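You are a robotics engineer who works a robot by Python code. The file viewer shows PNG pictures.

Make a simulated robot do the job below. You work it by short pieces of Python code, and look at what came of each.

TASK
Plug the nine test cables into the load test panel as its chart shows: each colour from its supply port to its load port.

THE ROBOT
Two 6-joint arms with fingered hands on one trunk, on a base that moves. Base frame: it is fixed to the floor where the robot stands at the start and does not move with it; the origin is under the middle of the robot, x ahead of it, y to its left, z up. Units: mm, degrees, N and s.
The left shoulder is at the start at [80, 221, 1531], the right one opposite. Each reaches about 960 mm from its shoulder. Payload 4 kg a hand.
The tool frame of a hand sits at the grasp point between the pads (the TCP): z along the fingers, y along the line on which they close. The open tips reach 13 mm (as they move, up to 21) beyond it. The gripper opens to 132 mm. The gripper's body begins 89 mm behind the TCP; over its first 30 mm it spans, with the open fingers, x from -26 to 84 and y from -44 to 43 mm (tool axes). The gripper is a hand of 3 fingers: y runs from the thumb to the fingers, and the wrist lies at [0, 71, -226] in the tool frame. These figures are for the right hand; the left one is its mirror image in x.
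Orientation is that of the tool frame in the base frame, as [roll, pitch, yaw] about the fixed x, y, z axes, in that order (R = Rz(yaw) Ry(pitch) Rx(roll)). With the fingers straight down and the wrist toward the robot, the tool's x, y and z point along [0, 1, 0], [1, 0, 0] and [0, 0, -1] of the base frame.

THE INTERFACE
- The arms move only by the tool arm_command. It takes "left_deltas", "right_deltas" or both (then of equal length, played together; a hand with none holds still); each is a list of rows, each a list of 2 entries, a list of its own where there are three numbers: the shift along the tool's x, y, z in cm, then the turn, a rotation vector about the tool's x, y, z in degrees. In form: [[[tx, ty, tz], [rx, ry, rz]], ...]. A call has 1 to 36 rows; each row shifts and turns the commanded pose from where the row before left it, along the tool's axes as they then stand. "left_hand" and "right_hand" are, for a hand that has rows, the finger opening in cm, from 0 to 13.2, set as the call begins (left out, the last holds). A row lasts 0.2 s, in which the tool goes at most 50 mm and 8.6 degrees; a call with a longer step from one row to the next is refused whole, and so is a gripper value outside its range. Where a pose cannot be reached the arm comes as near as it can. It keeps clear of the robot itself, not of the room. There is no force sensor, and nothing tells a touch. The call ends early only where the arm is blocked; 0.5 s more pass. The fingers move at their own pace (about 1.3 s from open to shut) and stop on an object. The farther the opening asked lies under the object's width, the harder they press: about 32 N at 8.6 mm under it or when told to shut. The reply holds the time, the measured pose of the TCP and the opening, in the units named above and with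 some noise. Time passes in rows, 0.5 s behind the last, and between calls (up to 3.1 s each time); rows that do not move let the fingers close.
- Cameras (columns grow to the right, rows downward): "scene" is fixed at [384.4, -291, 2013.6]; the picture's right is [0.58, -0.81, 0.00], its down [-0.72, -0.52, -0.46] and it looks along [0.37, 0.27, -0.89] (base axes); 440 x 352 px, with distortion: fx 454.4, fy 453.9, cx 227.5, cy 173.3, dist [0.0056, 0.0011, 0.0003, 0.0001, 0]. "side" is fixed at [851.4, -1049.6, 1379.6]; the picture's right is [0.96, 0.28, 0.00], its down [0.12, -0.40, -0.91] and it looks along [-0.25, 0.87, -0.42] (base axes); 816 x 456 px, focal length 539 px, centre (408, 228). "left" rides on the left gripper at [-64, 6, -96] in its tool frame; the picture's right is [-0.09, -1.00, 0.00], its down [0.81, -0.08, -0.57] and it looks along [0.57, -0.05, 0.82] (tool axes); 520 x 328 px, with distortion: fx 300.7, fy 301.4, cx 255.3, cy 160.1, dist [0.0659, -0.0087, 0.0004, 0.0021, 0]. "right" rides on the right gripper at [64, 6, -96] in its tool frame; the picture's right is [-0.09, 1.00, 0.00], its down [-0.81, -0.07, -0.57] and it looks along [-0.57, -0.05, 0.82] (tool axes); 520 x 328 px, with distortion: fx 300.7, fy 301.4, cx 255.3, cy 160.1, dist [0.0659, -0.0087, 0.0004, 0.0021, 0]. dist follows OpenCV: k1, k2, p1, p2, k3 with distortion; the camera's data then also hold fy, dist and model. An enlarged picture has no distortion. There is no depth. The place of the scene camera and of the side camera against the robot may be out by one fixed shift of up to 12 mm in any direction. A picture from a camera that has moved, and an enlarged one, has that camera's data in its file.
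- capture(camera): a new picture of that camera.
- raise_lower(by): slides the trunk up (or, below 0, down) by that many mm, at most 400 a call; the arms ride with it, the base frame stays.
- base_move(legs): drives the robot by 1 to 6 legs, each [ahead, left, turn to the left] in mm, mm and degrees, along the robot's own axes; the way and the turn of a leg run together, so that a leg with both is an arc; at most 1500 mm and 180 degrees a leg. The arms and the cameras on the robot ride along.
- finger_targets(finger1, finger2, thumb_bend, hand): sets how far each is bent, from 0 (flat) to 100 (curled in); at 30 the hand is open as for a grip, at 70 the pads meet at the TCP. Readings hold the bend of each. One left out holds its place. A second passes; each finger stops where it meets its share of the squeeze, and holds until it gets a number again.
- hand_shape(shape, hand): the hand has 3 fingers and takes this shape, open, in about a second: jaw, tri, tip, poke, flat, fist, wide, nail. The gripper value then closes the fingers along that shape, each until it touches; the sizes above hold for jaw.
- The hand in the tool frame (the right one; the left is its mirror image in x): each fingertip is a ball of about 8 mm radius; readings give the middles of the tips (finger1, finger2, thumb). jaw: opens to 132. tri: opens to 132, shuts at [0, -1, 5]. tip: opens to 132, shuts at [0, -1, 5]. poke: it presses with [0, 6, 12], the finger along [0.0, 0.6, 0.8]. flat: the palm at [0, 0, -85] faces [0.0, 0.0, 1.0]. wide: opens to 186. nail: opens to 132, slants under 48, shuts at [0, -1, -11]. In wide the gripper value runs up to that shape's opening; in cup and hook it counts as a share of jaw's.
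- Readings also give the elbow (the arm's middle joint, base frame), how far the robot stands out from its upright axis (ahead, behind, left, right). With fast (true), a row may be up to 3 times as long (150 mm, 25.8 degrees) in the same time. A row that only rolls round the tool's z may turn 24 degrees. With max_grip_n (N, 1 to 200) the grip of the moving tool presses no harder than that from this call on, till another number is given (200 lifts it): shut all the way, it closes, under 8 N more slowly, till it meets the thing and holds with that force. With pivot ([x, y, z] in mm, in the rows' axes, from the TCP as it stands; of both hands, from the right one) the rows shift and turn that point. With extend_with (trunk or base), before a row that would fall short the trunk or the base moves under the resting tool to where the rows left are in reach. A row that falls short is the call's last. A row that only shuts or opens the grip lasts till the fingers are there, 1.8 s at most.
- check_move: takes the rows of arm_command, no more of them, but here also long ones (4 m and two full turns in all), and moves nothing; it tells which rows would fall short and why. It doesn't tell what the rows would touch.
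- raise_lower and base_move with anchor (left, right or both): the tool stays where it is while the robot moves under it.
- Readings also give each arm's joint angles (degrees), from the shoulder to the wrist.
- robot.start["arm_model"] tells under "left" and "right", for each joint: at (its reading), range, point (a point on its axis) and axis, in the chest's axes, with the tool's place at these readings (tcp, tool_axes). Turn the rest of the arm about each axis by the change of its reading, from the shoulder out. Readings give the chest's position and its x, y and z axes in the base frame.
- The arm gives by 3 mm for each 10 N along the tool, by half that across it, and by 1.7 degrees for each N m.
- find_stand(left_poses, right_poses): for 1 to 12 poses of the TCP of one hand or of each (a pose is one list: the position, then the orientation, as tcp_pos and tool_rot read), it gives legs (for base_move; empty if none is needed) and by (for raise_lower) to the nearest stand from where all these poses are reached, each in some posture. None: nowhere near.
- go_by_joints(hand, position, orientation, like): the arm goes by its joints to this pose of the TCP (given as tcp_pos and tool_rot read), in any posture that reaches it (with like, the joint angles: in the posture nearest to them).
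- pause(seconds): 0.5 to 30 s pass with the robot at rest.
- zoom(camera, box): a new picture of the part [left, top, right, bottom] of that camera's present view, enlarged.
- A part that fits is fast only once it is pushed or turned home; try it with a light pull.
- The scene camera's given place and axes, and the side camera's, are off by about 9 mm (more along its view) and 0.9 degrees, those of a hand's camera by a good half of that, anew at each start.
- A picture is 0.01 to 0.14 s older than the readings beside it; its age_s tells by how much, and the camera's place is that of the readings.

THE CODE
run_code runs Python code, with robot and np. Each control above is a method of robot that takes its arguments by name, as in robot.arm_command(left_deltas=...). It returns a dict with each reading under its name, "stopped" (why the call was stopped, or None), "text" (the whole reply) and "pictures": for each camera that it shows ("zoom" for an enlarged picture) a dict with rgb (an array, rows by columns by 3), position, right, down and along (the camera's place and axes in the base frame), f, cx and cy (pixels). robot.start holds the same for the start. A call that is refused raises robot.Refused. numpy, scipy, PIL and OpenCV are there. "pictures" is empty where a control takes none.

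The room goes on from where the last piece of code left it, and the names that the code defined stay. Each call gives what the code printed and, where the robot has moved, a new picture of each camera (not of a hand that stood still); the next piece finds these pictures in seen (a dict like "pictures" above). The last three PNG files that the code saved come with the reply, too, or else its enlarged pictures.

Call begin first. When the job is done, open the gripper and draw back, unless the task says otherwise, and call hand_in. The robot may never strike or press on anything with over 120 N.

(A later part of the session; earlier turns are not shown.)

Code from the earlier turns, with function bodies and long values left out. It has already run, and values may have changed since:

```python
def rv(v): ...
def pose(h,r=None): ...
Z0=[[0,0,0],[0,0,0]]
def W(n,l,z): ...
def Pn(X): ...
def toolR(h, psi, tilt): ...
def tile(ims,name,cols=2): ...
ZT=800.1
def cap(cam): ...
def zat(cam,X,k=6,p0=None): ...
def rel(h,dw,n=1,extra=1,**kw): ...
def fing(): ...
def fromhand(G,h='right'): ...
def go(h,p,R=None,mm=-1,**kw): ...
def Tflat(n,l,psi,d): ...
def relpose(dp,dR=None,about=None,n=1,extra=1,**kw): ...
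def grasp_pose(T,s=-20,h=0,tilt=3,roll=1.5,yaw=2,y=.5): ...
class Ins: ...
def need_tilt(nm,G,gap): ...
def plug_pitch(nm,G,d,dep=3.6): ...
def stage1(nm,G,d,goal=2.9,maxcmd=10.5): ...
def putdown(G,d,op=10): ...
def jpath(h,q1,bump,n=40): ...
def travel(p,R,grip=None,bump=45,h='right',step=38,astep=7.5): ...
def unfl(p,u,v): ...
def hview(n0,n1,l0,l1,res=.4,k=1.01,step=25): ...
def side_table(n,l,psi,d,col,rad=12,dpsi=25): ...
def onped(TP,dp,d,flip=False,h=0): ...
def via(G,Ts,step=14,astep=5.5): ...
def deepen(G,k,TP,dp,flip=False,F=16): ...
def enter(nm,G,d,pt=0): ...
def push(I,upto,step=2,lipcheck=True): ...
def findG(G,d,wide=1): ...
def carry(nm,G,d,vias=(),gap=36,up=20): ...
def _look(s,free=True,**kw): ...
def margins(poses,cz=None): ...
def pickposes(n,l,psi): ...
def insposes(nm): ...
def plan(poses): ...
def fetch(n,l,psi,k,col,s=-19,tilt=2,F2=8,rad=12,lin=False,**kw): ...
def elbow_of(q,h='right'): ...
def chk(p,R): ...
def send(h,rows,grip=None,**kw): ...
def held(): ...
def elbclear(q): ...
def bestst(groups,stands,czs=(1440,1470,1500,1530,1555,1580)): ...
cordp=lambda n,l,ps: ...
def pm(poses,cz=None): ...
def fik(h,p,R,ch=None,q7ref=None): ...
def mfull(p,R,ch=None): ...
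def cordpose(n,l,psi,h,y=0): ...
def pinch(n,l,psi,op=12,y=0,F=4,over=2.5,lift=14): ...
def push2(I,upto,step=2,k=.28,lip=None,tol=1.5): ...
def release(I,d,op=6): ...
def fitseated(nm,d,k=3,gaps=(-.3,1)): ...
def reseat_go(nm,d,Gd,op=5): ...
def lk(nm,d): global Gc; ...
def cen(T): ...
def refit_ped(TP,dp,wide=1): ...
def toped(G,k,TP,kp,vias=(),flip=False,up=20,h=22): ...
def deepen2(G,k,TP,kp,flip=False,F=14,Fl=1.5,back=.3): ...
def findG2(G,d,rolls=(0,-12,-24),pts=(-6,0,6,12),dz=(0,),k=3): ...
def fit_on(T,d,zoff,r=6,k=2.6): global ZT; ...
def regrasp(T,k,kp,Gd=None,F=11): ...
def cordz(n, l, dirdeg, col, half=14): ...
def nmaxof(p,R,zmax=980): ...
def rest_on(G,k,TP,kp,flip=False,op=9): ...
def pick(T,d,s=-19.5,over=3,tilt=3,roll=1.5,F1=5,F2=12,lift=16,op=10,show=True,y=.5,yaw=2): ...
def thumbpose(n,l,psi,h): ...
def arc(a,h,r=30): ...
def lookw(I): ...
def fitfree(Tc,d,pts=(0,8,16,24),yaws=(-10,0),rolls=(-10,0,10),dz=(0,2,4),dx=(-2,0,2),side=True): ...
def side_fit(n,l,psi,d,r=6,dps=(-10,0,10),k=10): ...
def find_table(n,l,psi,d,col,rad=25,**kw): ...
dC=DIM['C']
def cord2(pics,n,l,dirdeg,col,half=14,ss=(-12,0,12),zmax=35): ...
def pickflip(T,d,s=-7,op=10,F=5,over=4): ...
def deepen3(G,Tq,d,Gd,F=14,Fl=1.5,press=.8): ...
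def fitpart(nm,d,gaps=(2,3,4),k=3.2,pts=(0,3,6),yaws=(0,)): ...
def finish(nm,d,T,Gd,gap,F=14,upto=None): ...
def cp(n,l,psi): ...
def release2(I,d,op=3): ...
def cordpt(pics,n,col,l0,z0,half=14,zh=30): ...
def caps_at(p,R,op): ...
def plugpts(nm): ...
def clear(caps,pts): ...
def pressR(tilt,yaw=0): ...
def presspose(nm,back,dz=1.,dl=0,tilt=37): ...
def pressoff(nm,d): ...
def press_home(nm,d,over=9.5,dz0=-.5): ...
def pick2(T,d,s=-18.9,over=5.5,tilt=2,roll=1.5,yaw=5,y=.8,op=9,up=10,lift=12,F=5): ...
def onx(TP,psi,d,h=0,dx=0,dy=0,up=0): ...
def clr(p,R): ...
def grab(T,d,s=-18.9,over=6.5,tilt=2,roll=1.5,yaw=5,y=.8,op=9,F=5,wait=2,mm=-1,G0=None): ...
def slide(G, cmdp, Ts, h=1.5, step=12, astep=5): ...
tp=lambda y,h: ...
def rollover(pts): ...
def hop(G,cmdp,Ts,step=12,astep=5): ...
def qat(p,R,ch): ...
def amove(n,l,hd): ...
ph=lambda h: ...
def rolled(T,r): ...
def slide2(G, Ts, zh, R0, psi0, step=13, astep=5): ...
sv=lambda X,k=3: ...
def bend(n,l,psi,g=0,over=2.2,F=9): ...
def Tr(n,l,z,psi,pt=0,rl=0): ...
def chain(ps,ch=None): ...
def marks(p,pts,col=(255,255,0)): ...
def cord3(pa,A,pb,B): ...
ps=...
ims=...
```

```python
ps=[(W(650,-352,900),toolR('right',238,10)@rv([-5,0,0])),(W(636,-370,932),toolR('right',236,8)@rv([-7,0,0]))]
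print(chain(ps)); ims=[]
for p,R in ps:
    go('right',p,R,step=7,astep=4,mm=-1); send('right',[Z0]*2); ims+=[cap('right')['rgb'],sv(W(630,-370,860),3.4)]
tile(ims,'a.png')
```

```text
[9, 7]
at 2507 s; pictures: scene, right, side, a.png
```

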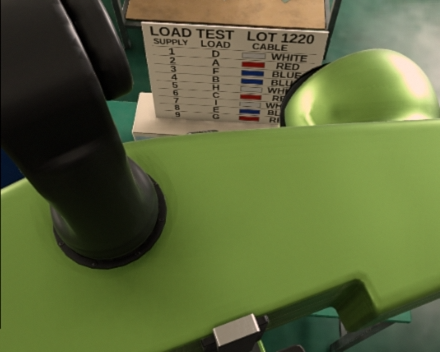

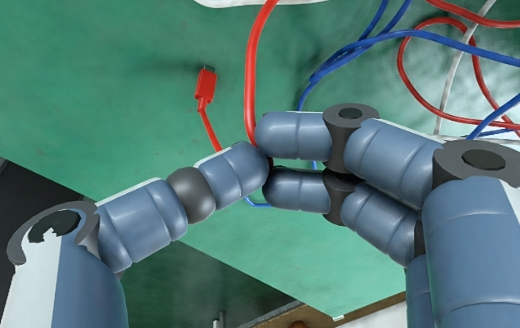

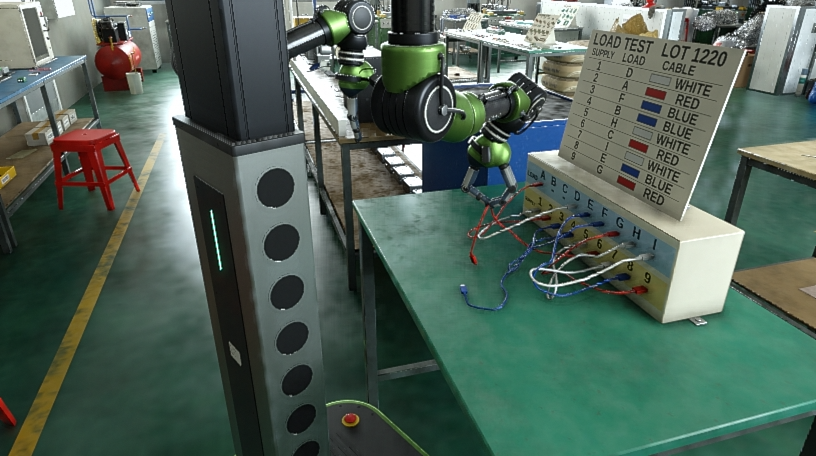

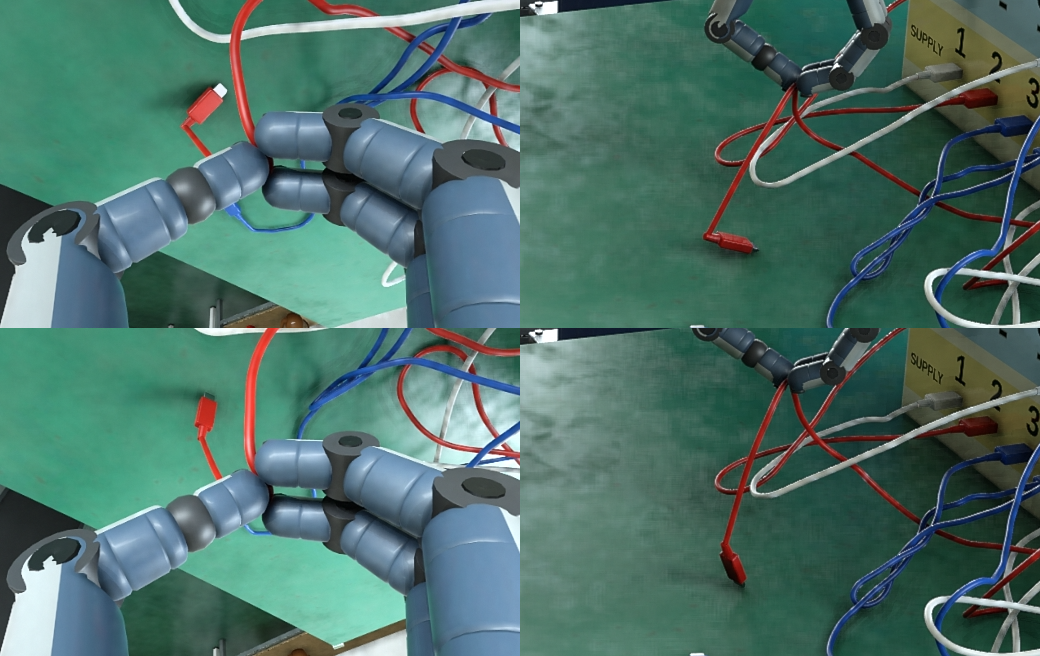

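```python
ps=[(W(658,-352,926),toolR('right',232,0)@rv([-7,0,0])),(W(678,-335,910),toolR('right',232,-6)@rv([-5,0,0]))]
print(chain(ps)); ims=[]
for p,R in ps:
    go('right',p,R,step=6,astep=3,mm=-1); send('right',[Z0]*1); ims+=[cap('right')['rgb'],sv(W(630,-370,860),3.4)]
tile(ims,'a.png')
```

```text
[8, 15]
at 2512 s; pictures: scene, right, side, a.png
```

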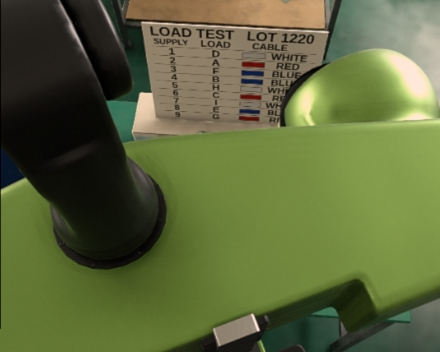

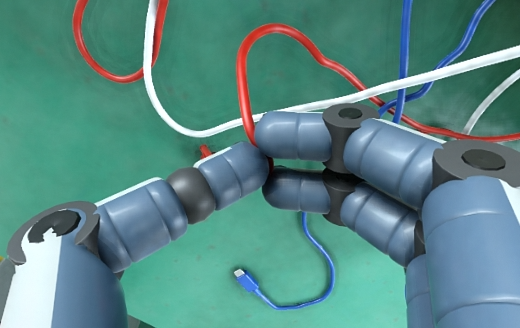

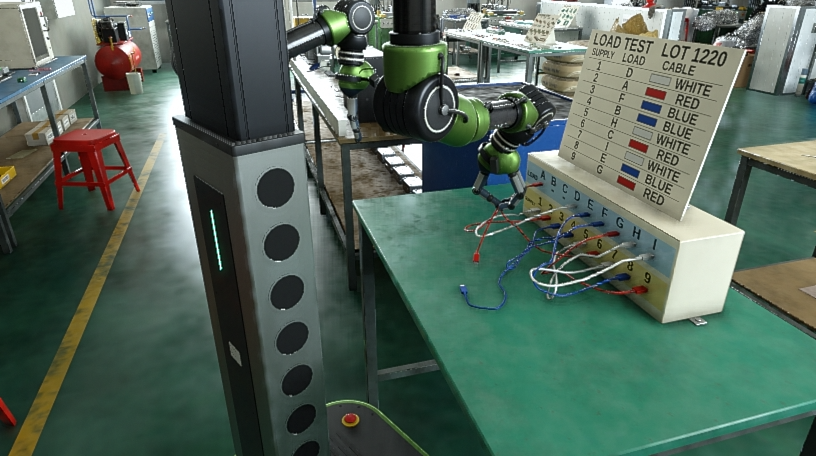

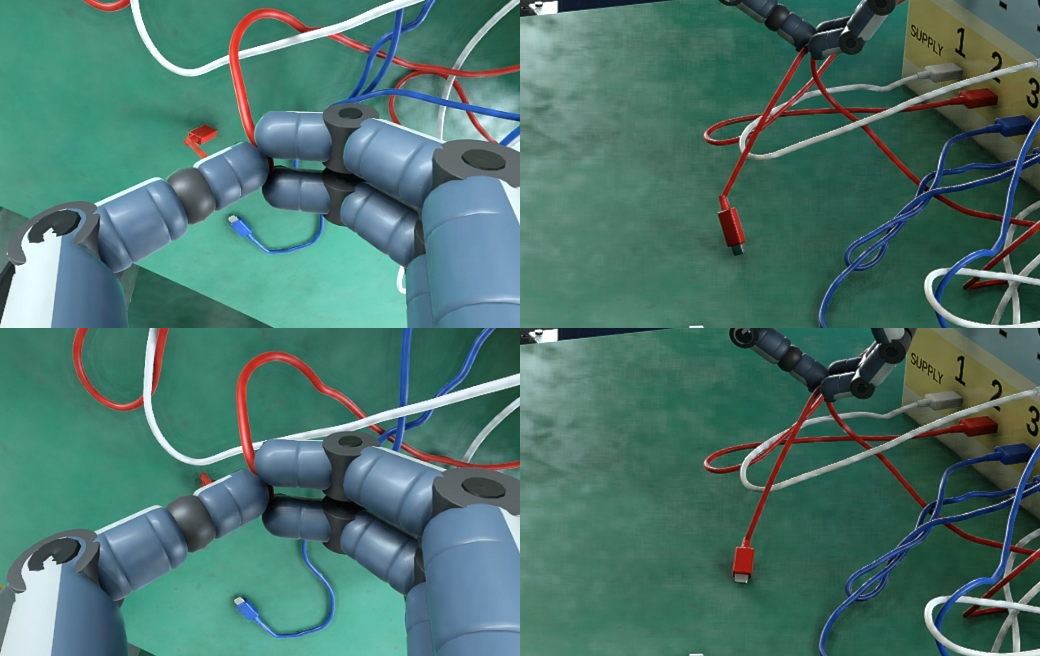

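```python
ps=[(W(678,-322,888),toolR('right',234,-6)@rv([-3,0,0])),(W(670,-312,862),toolR('right',238,-4)),(W(662,-308,840),toolR('right',242,0))]
print(chain(ps)); ims=[]
for p,R in ps:
    go('right',p,R,step=6,astep=3,mm=-1); send('right',[Z0]*1); ims+=[cap('right')['rgb'],sv(W(630,-350,840),3.4)]
tile(ims,'a.png')
```

```text
[21, 22, 21]
at 2517 s; pictures: scene, right, side, a.png
```

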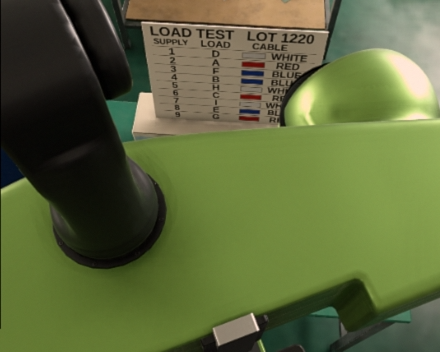

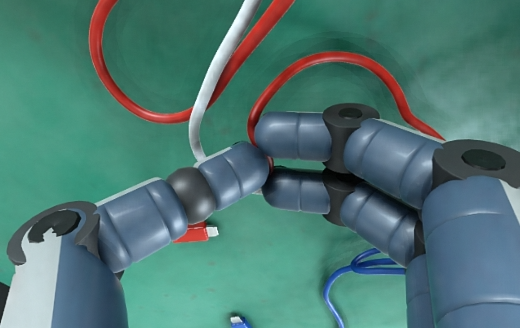

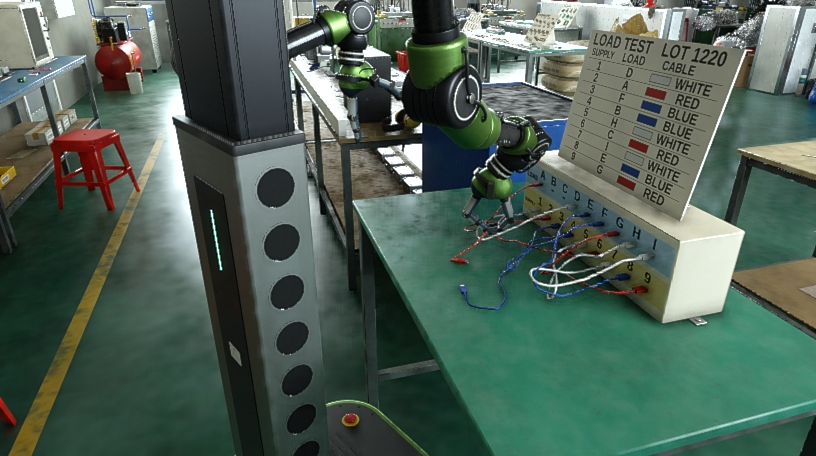

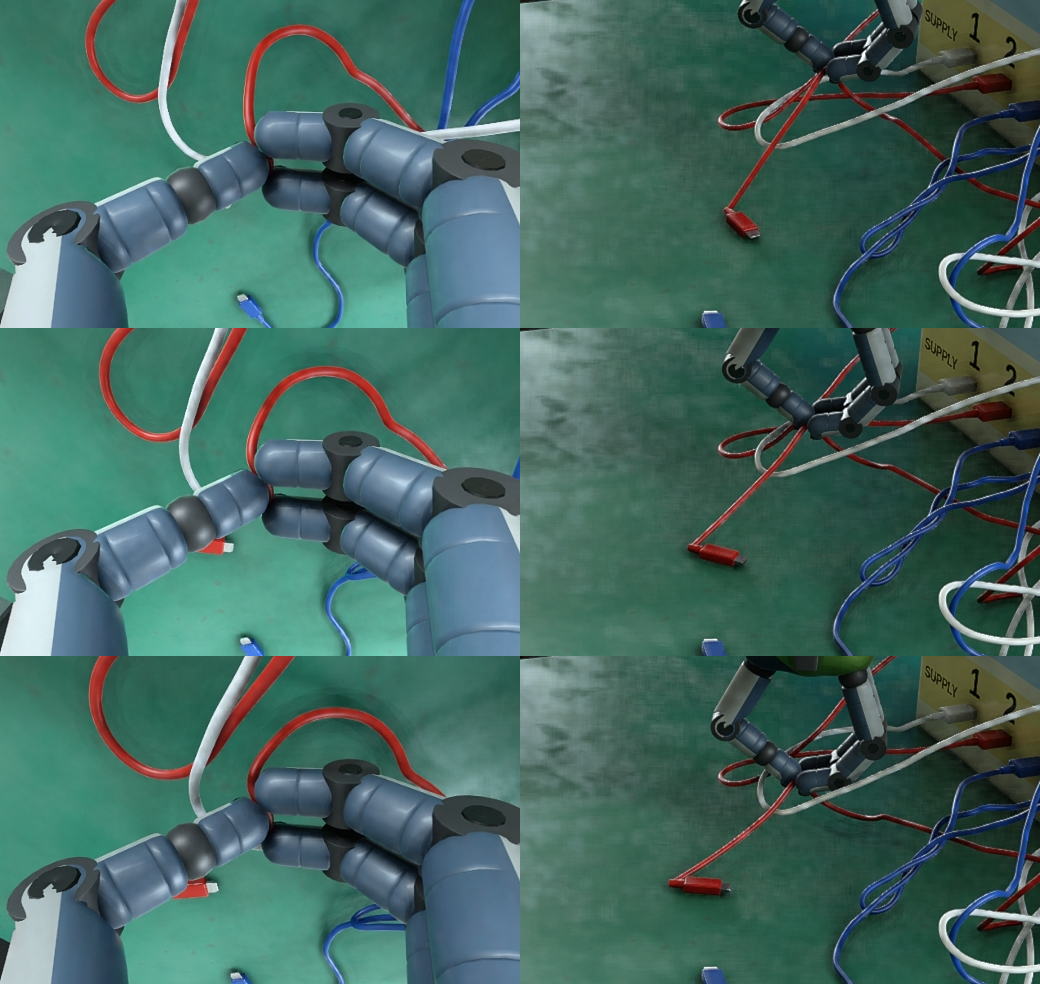

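```python
send('right',[Z0]*3,grip=18,max_grip_n=200)
go('right',W(655,-312,890),toolR('right',235,0),step=10); send('right',[Z0])
go('right',W(590,-330,880),toolR('right',215,0),step=14); send('right',[Z0])
tile([cap('right')['rgb'],sv(W(620,-340,820),3.4),sv(W(560,-340,803),8)],'a.png')
```

```text
at 2522 s; pictures: scene, right, side, a.png
```

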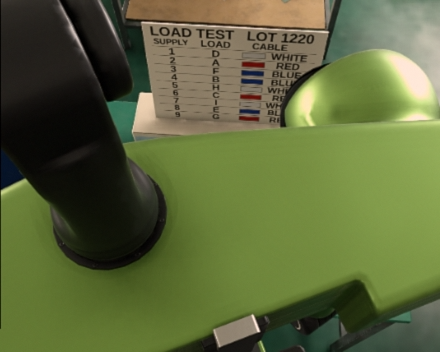

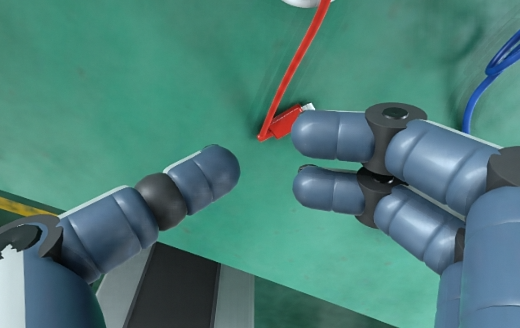

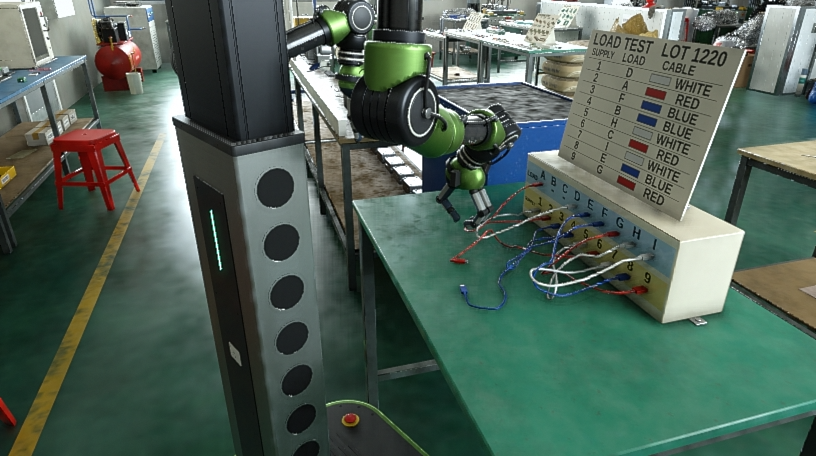

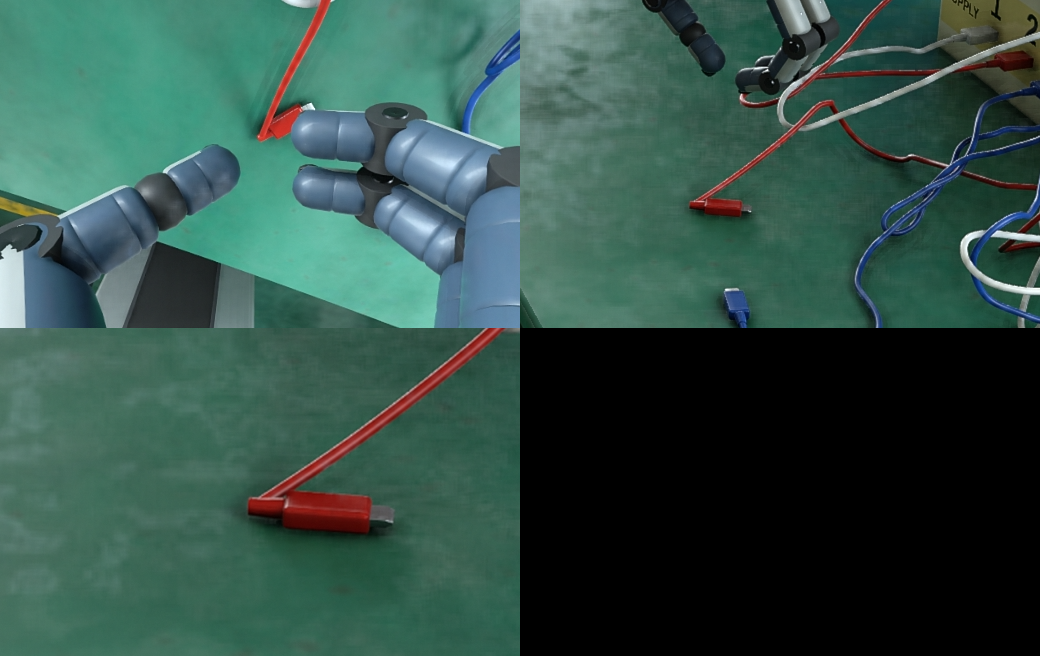

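```python
TR,i0=side_fit(575,-343,-28,dC,r=10,dps=(-12,0,12))
go('right',W(600,-350,865),toolR('right',175,0),step=14,grip=45); send('right',[Z0])
TR,q,i1=fit_on(TR,dC,0,r=4)
tile([i0,i1,hview(500,660,-440,-260,.45),cap('right')['rgb']],'a.png'); print(fing())
```

```text
pos [ 580.87 -360.61  803.35] yaw -26.2 pitch(up+) 0.0 roll -0.1 [0.62]
on ped pos [ 584.6  -361.37  803.3 ] yaw -26.4 pitch(up+) 0.5 roll 0.0 [0.91] inhand [-13.68  12.56  61.08] rot(roll,pitch,yaw in plug axes) [  0.84  -0.36 158.73]
w 44.8 tips [[11.8, 29.5, -11.2], [-12.9, 29.8, -10.2], [0.3, -32.5, -12.8]]
at 2524 s; pictures: scene, right, side, a.png
```

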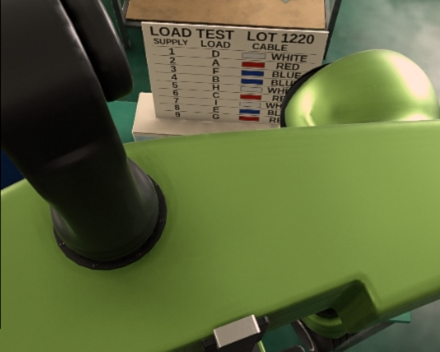

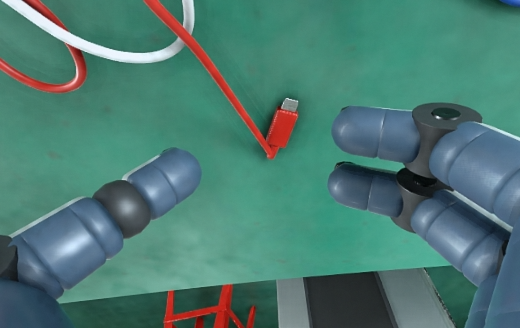

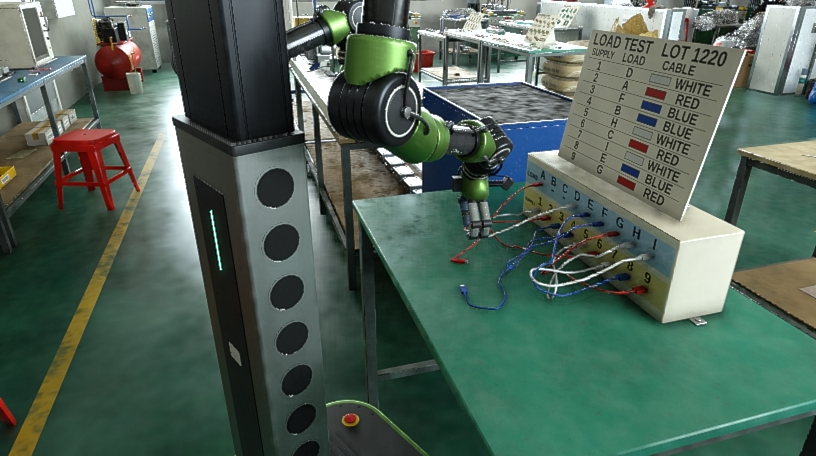

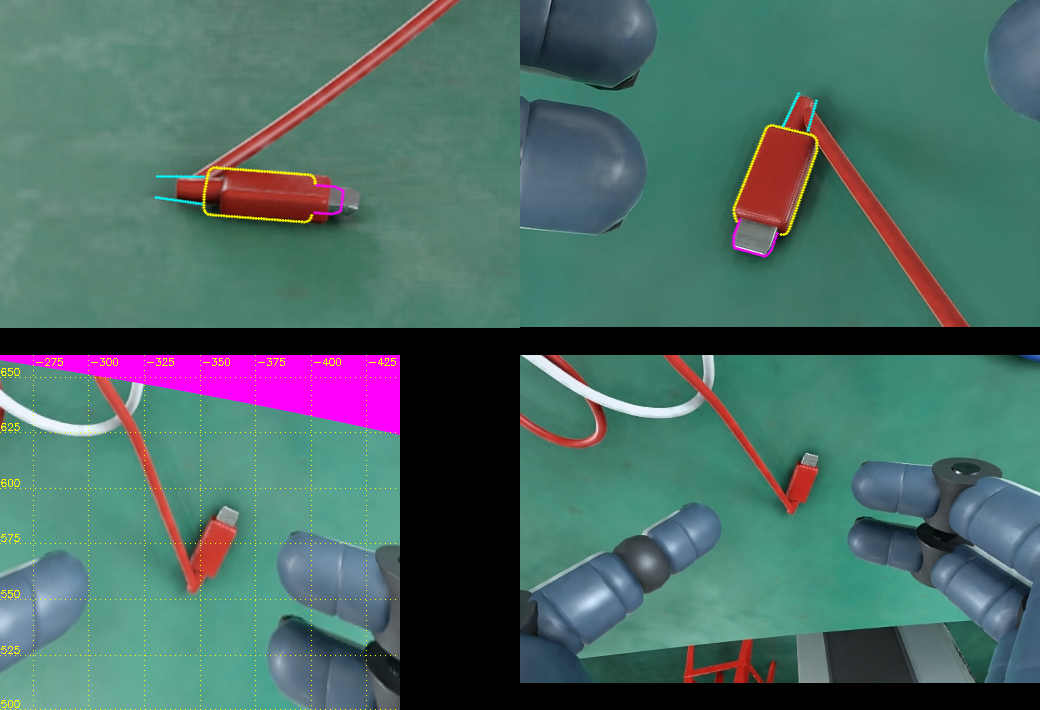

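```python
def thumbpose(n,l,h,psi,roll=0):
    R=toolR('right',psi,0)@rv([roll,0,0]); return W(n,l,ZT+h)-R@np.array([0.3,-32.5,-12.8]),R
for rl in (4,-4):
    p,R=thumbpose(592,-348,11,165,rl); print(rl,Pn(p+R@[0,30,-10.5]))
rl=-4 if Pn(thumbpose(592,-348,11,165,-4)[0])[2]>Pn(thumbpose(592,-348,11,165,4)[0])[2] else 4
arc=[(553+r*np.cos(np.radians(a)),-345.5+r*np.sin(np.radians(a))) for a,r in ((-20,37),(-35,35),(-50,34),(-65,34),(-80,34),(-95,34))]
ps=[thumbpose(592,-348,30,165,rl),thumbpose(592,-348,11,165,rl)]+[thumbpose(n,l,11,165-3*i,rl) for i,(n,l) in enumerate(arc)]
print(chain(ps))
go('right',*ps[0],step=12); send('right',[Z0]); i0=zat('right',W(580,-355,803),1.5)['rgb']
go('right',*ps[1],step=6); send('right',[Z0]); i1=zat('right',W(580,-355,803),1.3)['rgb']
tile([i0,i1,sv(W(580,-355,803),6)],'a.png')
```

```text
4 [ 575.61 -407.99  804.45]
-4 [ 575.53 -408.3   813.17]
[28, 25, 25, 24, 21, 19, 16, 13]
at 2528 s; pictures: scene, right, side, a.png
```

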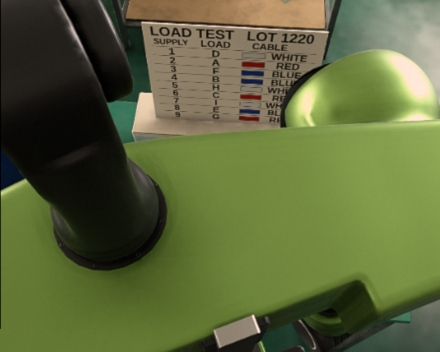

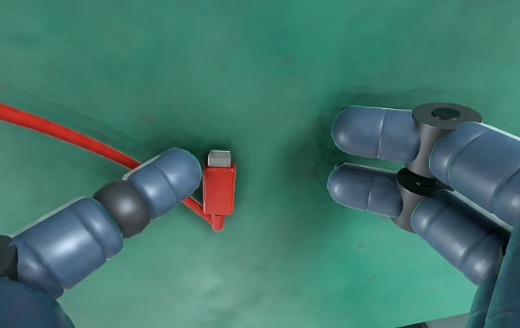

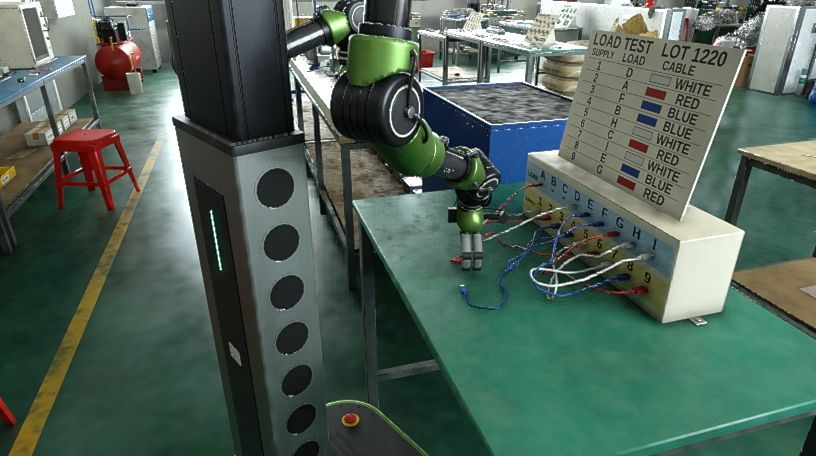

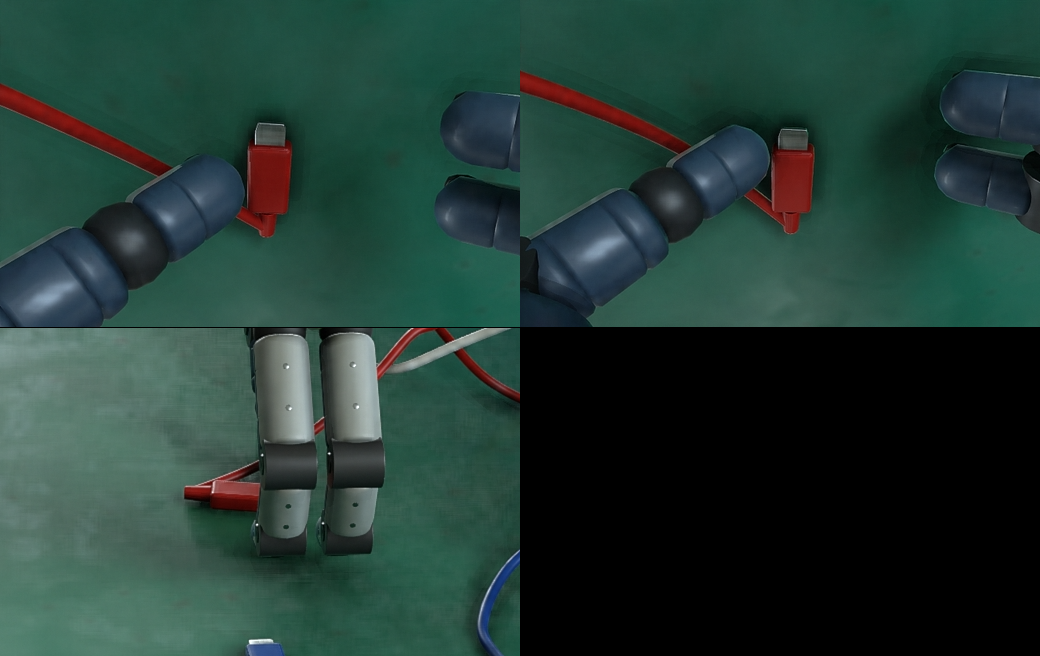

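```python
ims=[]
for i,(n,l) in enumerate(arc):
    go('right',*thumbpose(n,l,11,165-3*i,-9),step=5,astep=3)
    if i in (2,5): send('right',[Z0]); ims+=[cap('right')['rgb'],sv(W(560,-365,803),6)]
tile(ims,'a.png')
```

```text
at 2535 s; pictures: scene, right, side, a.png
```

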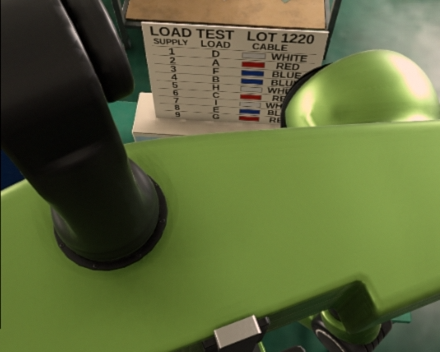

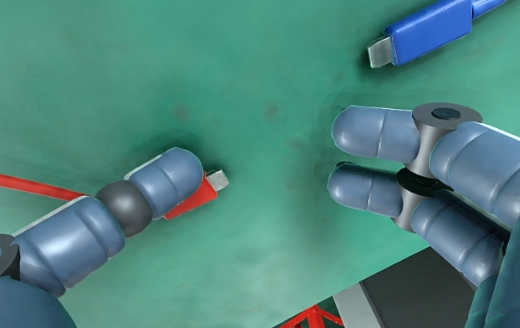

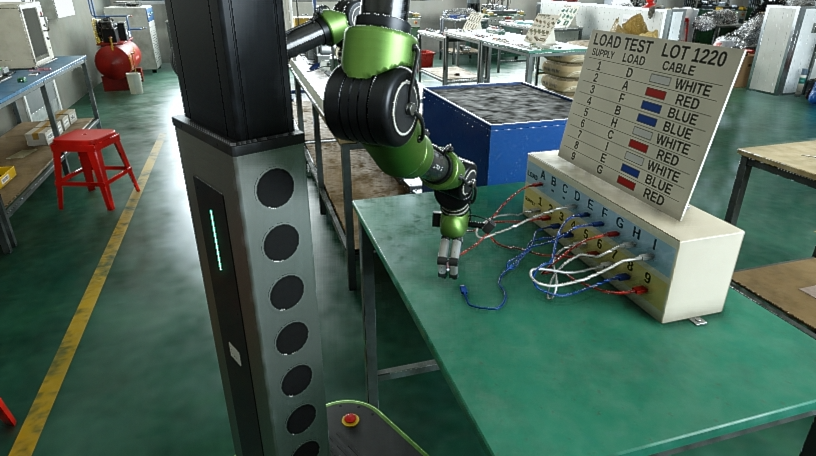

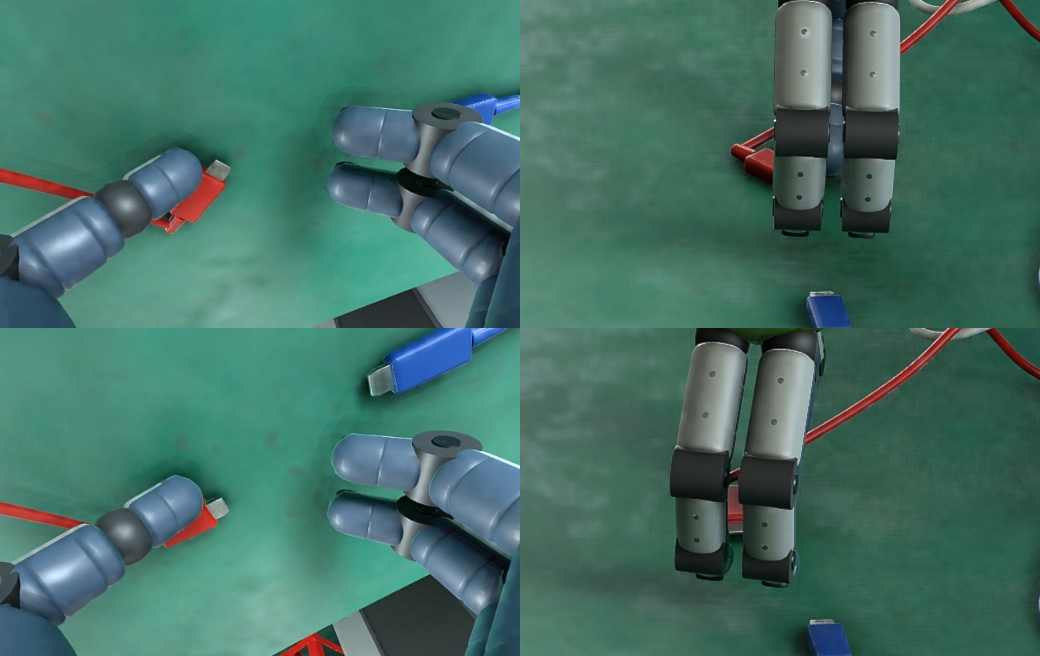

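```python
relpose(W(4,0,30),n=4)
go('right',W(560,-385,850),toolR('right',215,2),step=12,astep=7,grip=22); send('right',[Z0])
tile([hview(490,640,-490,-290,.4),sv(W(570,-400,803),4.5),cap('right')['rgb']],'a.png')
```

```text
at 2539 s; pictures: scene, right, side, a.png
```

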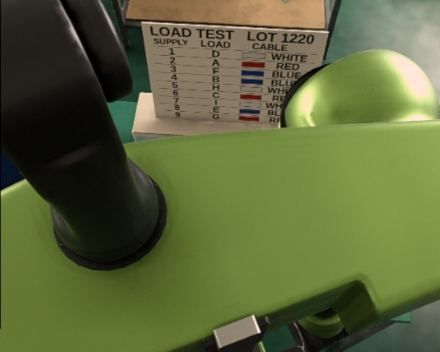

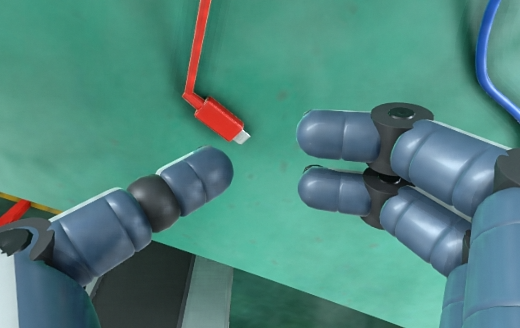

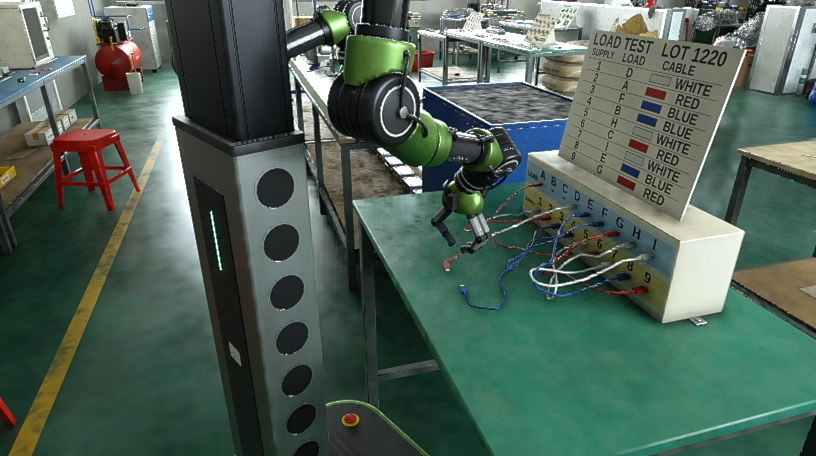

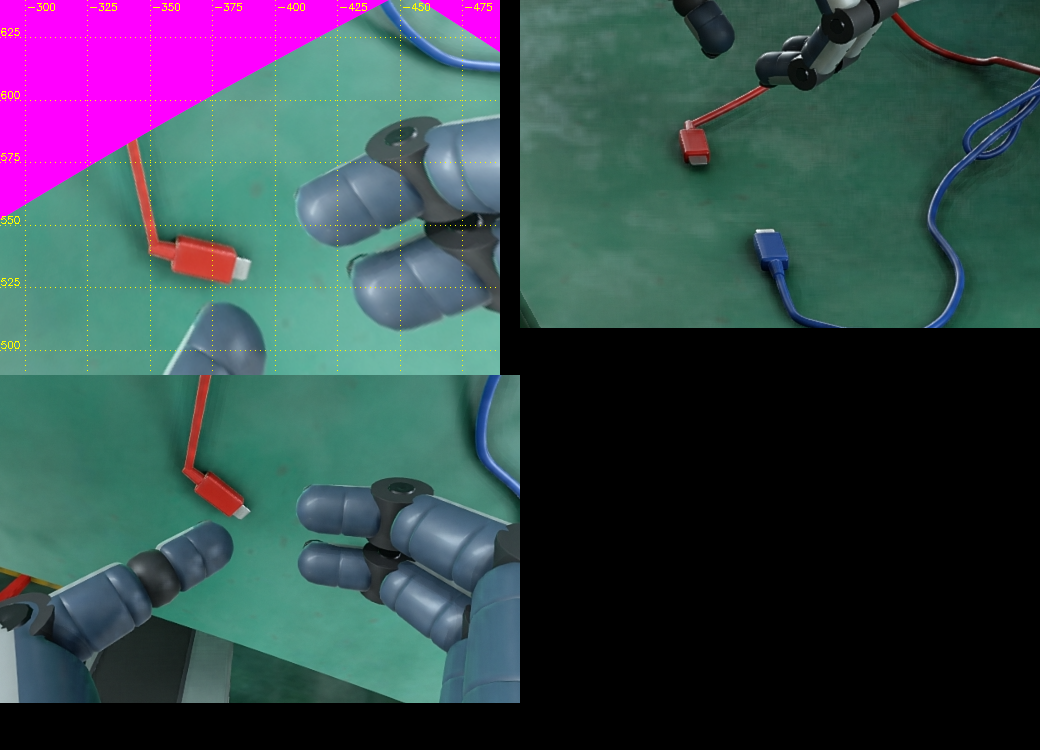

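```python
TR,q,i0=fit_on(Tflat(534,-385,-100,dC),dC,0,r=5)
TB,i1=side_fit(540,-462,66,dC)
print([qat(*grasp_pose(t,-7.8,h,1.5,1.5,182,-.5),None)[1] for t in (TB,Tflat(572,-390,70,dC)) for h in (16,-6)])
T1,G,cmdp,ims=grab(TB,dC,s=-7.8,yaw=182,tilt=1.5,y=-.5,over=6)
tile([i0,i1]+ims,'a.png')
```

```text
on ped pos [ 533.78 -383.25  803.39] yaw -102.9 pitch(up+) 0.0 roll -0.0 [0.98] inhand [-17.51 -16.27  45.55] rot(roll,pitch,yaw in plug axes) [ 0.78  1.74 41.87]
pos [ 538.72 -458.9   803.35] yaw 77.8 pitch(up+) 0.0 roll -0.0 [0.56]
[11, 15, 17, 20]
on ped pos [ 539.33 -462.26  803.45] yaw 77.4 pitch(up+) -0.5 roll 0.0 [0.93] inhand [ 5.37 -0.35 12.43] rot(roll,pitch,yaw in plug axes) [  1.65  -2.04 177.74]
on ped pos [ 538.2  -462.57  803.4 ] yaw 77.4 pitch(up+) -0.5 roll 0.0 [0.99] inhand [ 8.15  0.14 -1.71] rot(roll,pitch,yaw in plug axes) [  1.4   -2.08 177.69]
on ped pos [ 540.37 -461.46  803.32] yaw 76.0 pitch(up+) -0.0 roll 0.0 [0.93] inhand [ 6.96 -0.77 -9.07] rot(roll,pitch,yaw in plug axes) [  2.02  -1.92 176.82]
down z 794.4
inhand [ 6.31 -0.95 -7.52] rot(roll,pitch,yaw in plug axes) [  0.41  -1.37 176.87] [0.97] w 19.6 tips [[11.6, 15.3, -12.5], [-12.3, 14.5, -12.7], [0.3, -16.1, -14.7]]
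at 2546 s; pictures: scene, right, side, a.png
```

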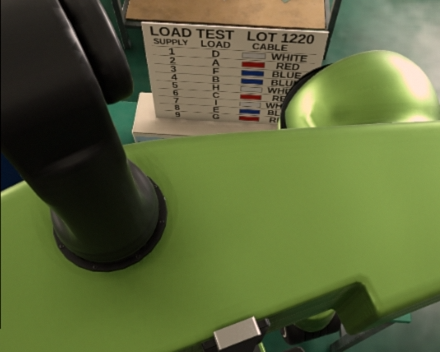

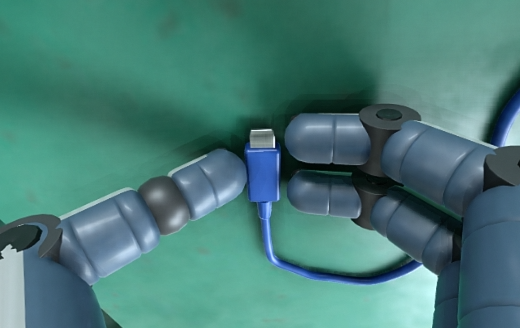

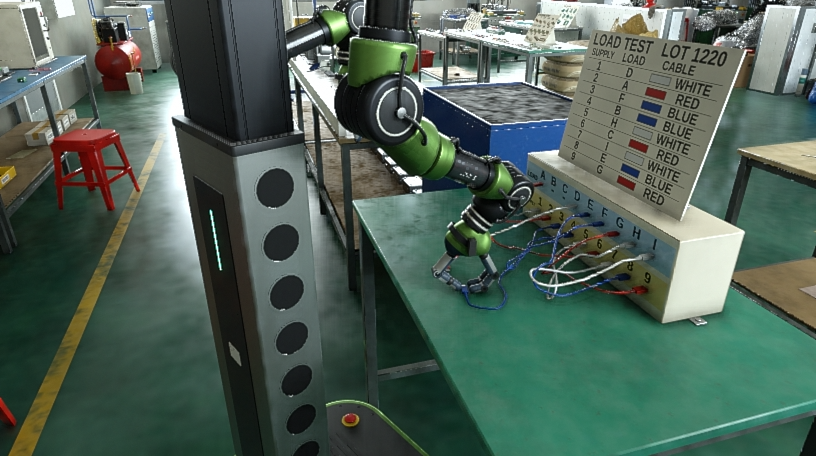

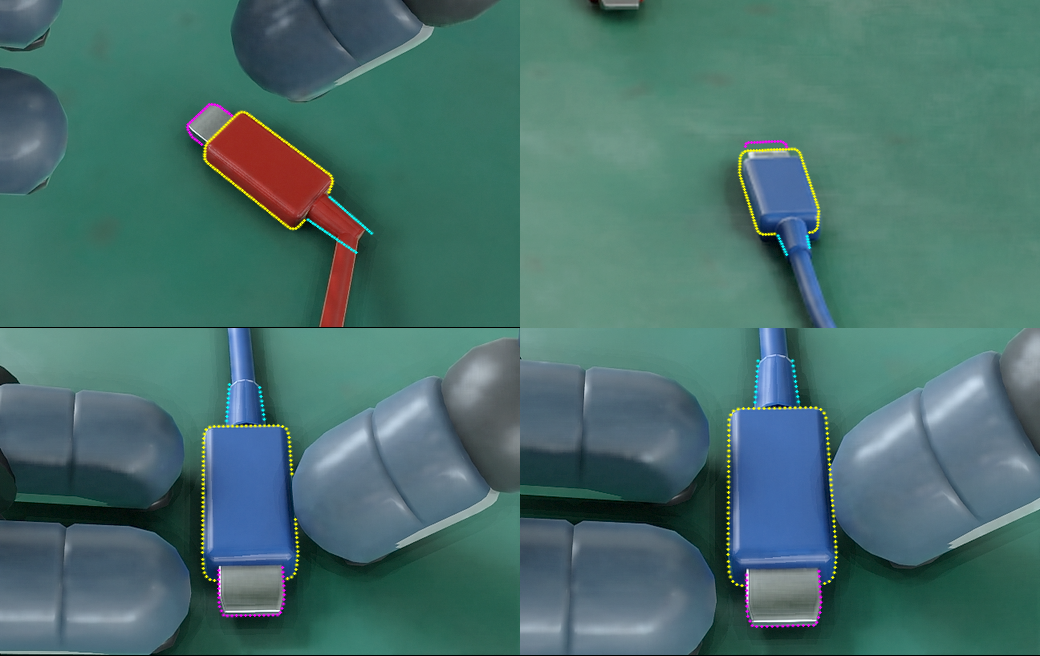

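```python
rel('right',[0,0,1.2],n=1); print(Pn(pose('right')[0]),fing())
send('right',[Z0]*3,grip=0,max_grip_n=5); print(Pn(pose('right')[0]),fing())
G,q,im=findG(G,dC,.8); cmdp=pose('right')
tile([im],'a.png')
```

```text
[ 538.94 -469.62  794.7 ] w 18.9 tips [[11.6, 15.3, -12.5], [-12.3, 14.5, -12.7], [-0.5, -14.4, -15.4]]
[ 538.86 -469.57  794.7 ] w 18.5 tips [[11.6, 15.3, -12.5], [-12.3, 14.5, -12.7], [-0.5, -14.4, -15.4]]
inhand [ 6.44 -0.52 -7.69] rot(roll,pitch,yaw in plug axes) [  0.89  -1.38 176.81] [0.98] w 18.5 tips [[11.6, 15.3, -12.5], [-12.3, 14.5, -12.7], [-0.5, -14.4, -15.4]]
at 2547 s; pictures: scene, side, a.png
```

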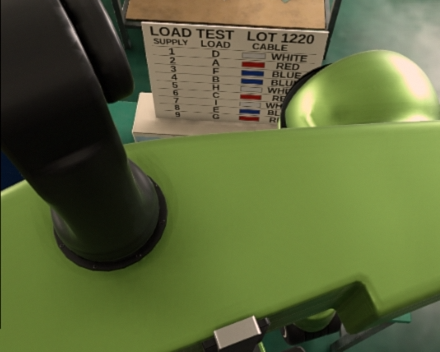

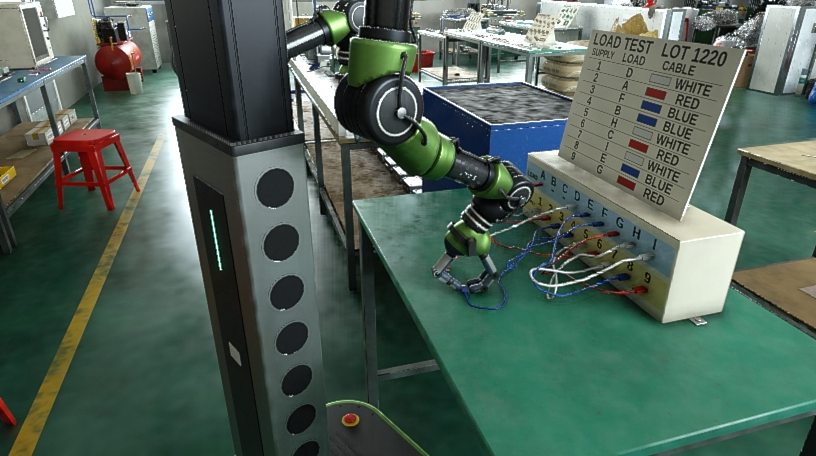

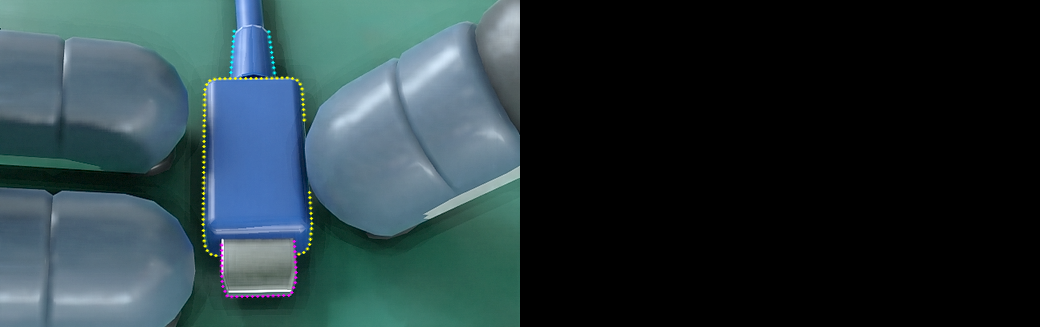

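```python
rel('right',[0,0,2.0],n=1); print(Pn(pose('right')[0]),fing())
send('right',[Z0]*3,grip=0,max_grip_n=5); print(Pn(pose('right')[0]),fing())
G,q,im=findG(G,dC,.8); cmdp=pose('right')
tile([im],'a.png')
```

```text
[ 538.15 -469.    795.4 ] w 18.5 tips [[11.6, 15.3, -12.5], [-11.5, 14.6, -11.3], [-0.5, -14.4, -15.4]]
[ 538.07 -468.95  795.4 ] w 18.4 tips [[11.6, 15.3, -12.5], [-11.5, 14.6, -11.3], [-0.5, -14.4, -15.4]]
inhand [ 6.36 -0.33 -7.39] rot(roll,pitch,yaw in plug axes) [  0.79  -1.38 176.82] [0.97] w 18.4 tips [[11.6, 15.3, -12.5], [-11.5, 14.6, -11.3], [-0.5, -14.4, -15.4]]
at 2548 s; pictures: scene, side, a.png
```

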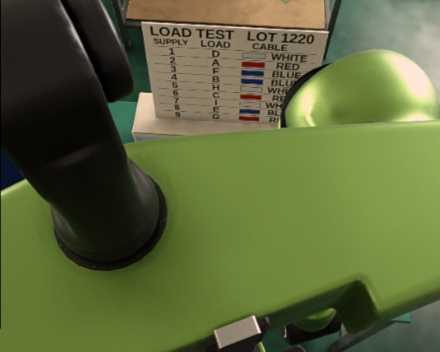

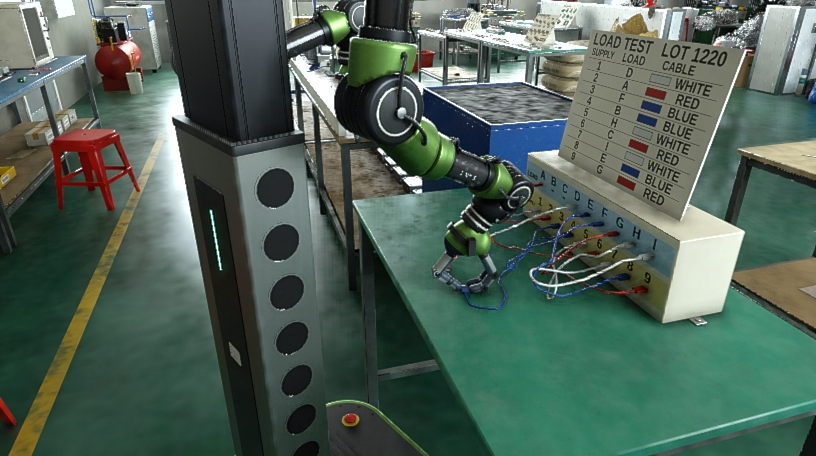

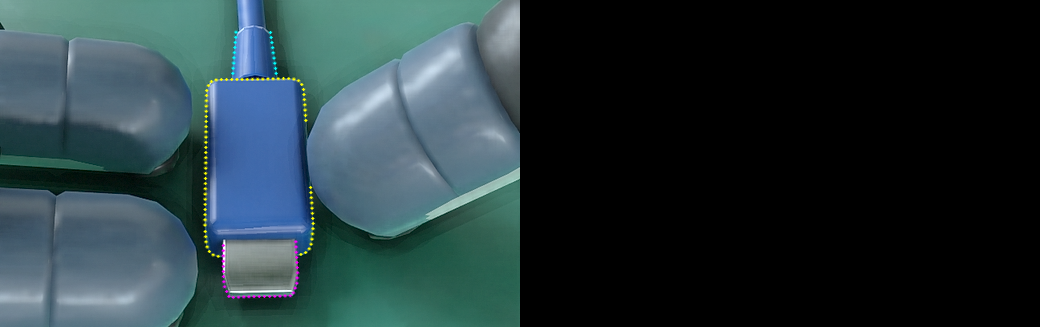

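```python
send('right',[Z0],grip=dC['W']+9,max_grip_n=200)
z0=pose('right')[0][2]; rel('right',[0,0,10],n=2); print(z0,Pn(pose('right')[0]),fing())
TB,q,i0=fit_on(fromhand((G[0]+[0,0,8],G[1])),dC,0,r=3)
tile([i0],'a.png')
```

```text
797.4 [ 537.31 -468.83  803.5 ] w 22.7 tips [[12.4, 19.1, -11.2], [-11.8, 19.4, -11.2], [0.0, -21.3, -11.9]]
on ped pos [ 539.7  -461.83  803.28] yaw 76.0 pitch(up+) 0.0 roll 0.0 [0.96] inhand [ 7.33  1.03 -0.  ] rot(roll,pitch,yaw in plug axes) [  2.42  -2.05 176.79]
at 2550 s; pictures: scene, right, side, a.png
```

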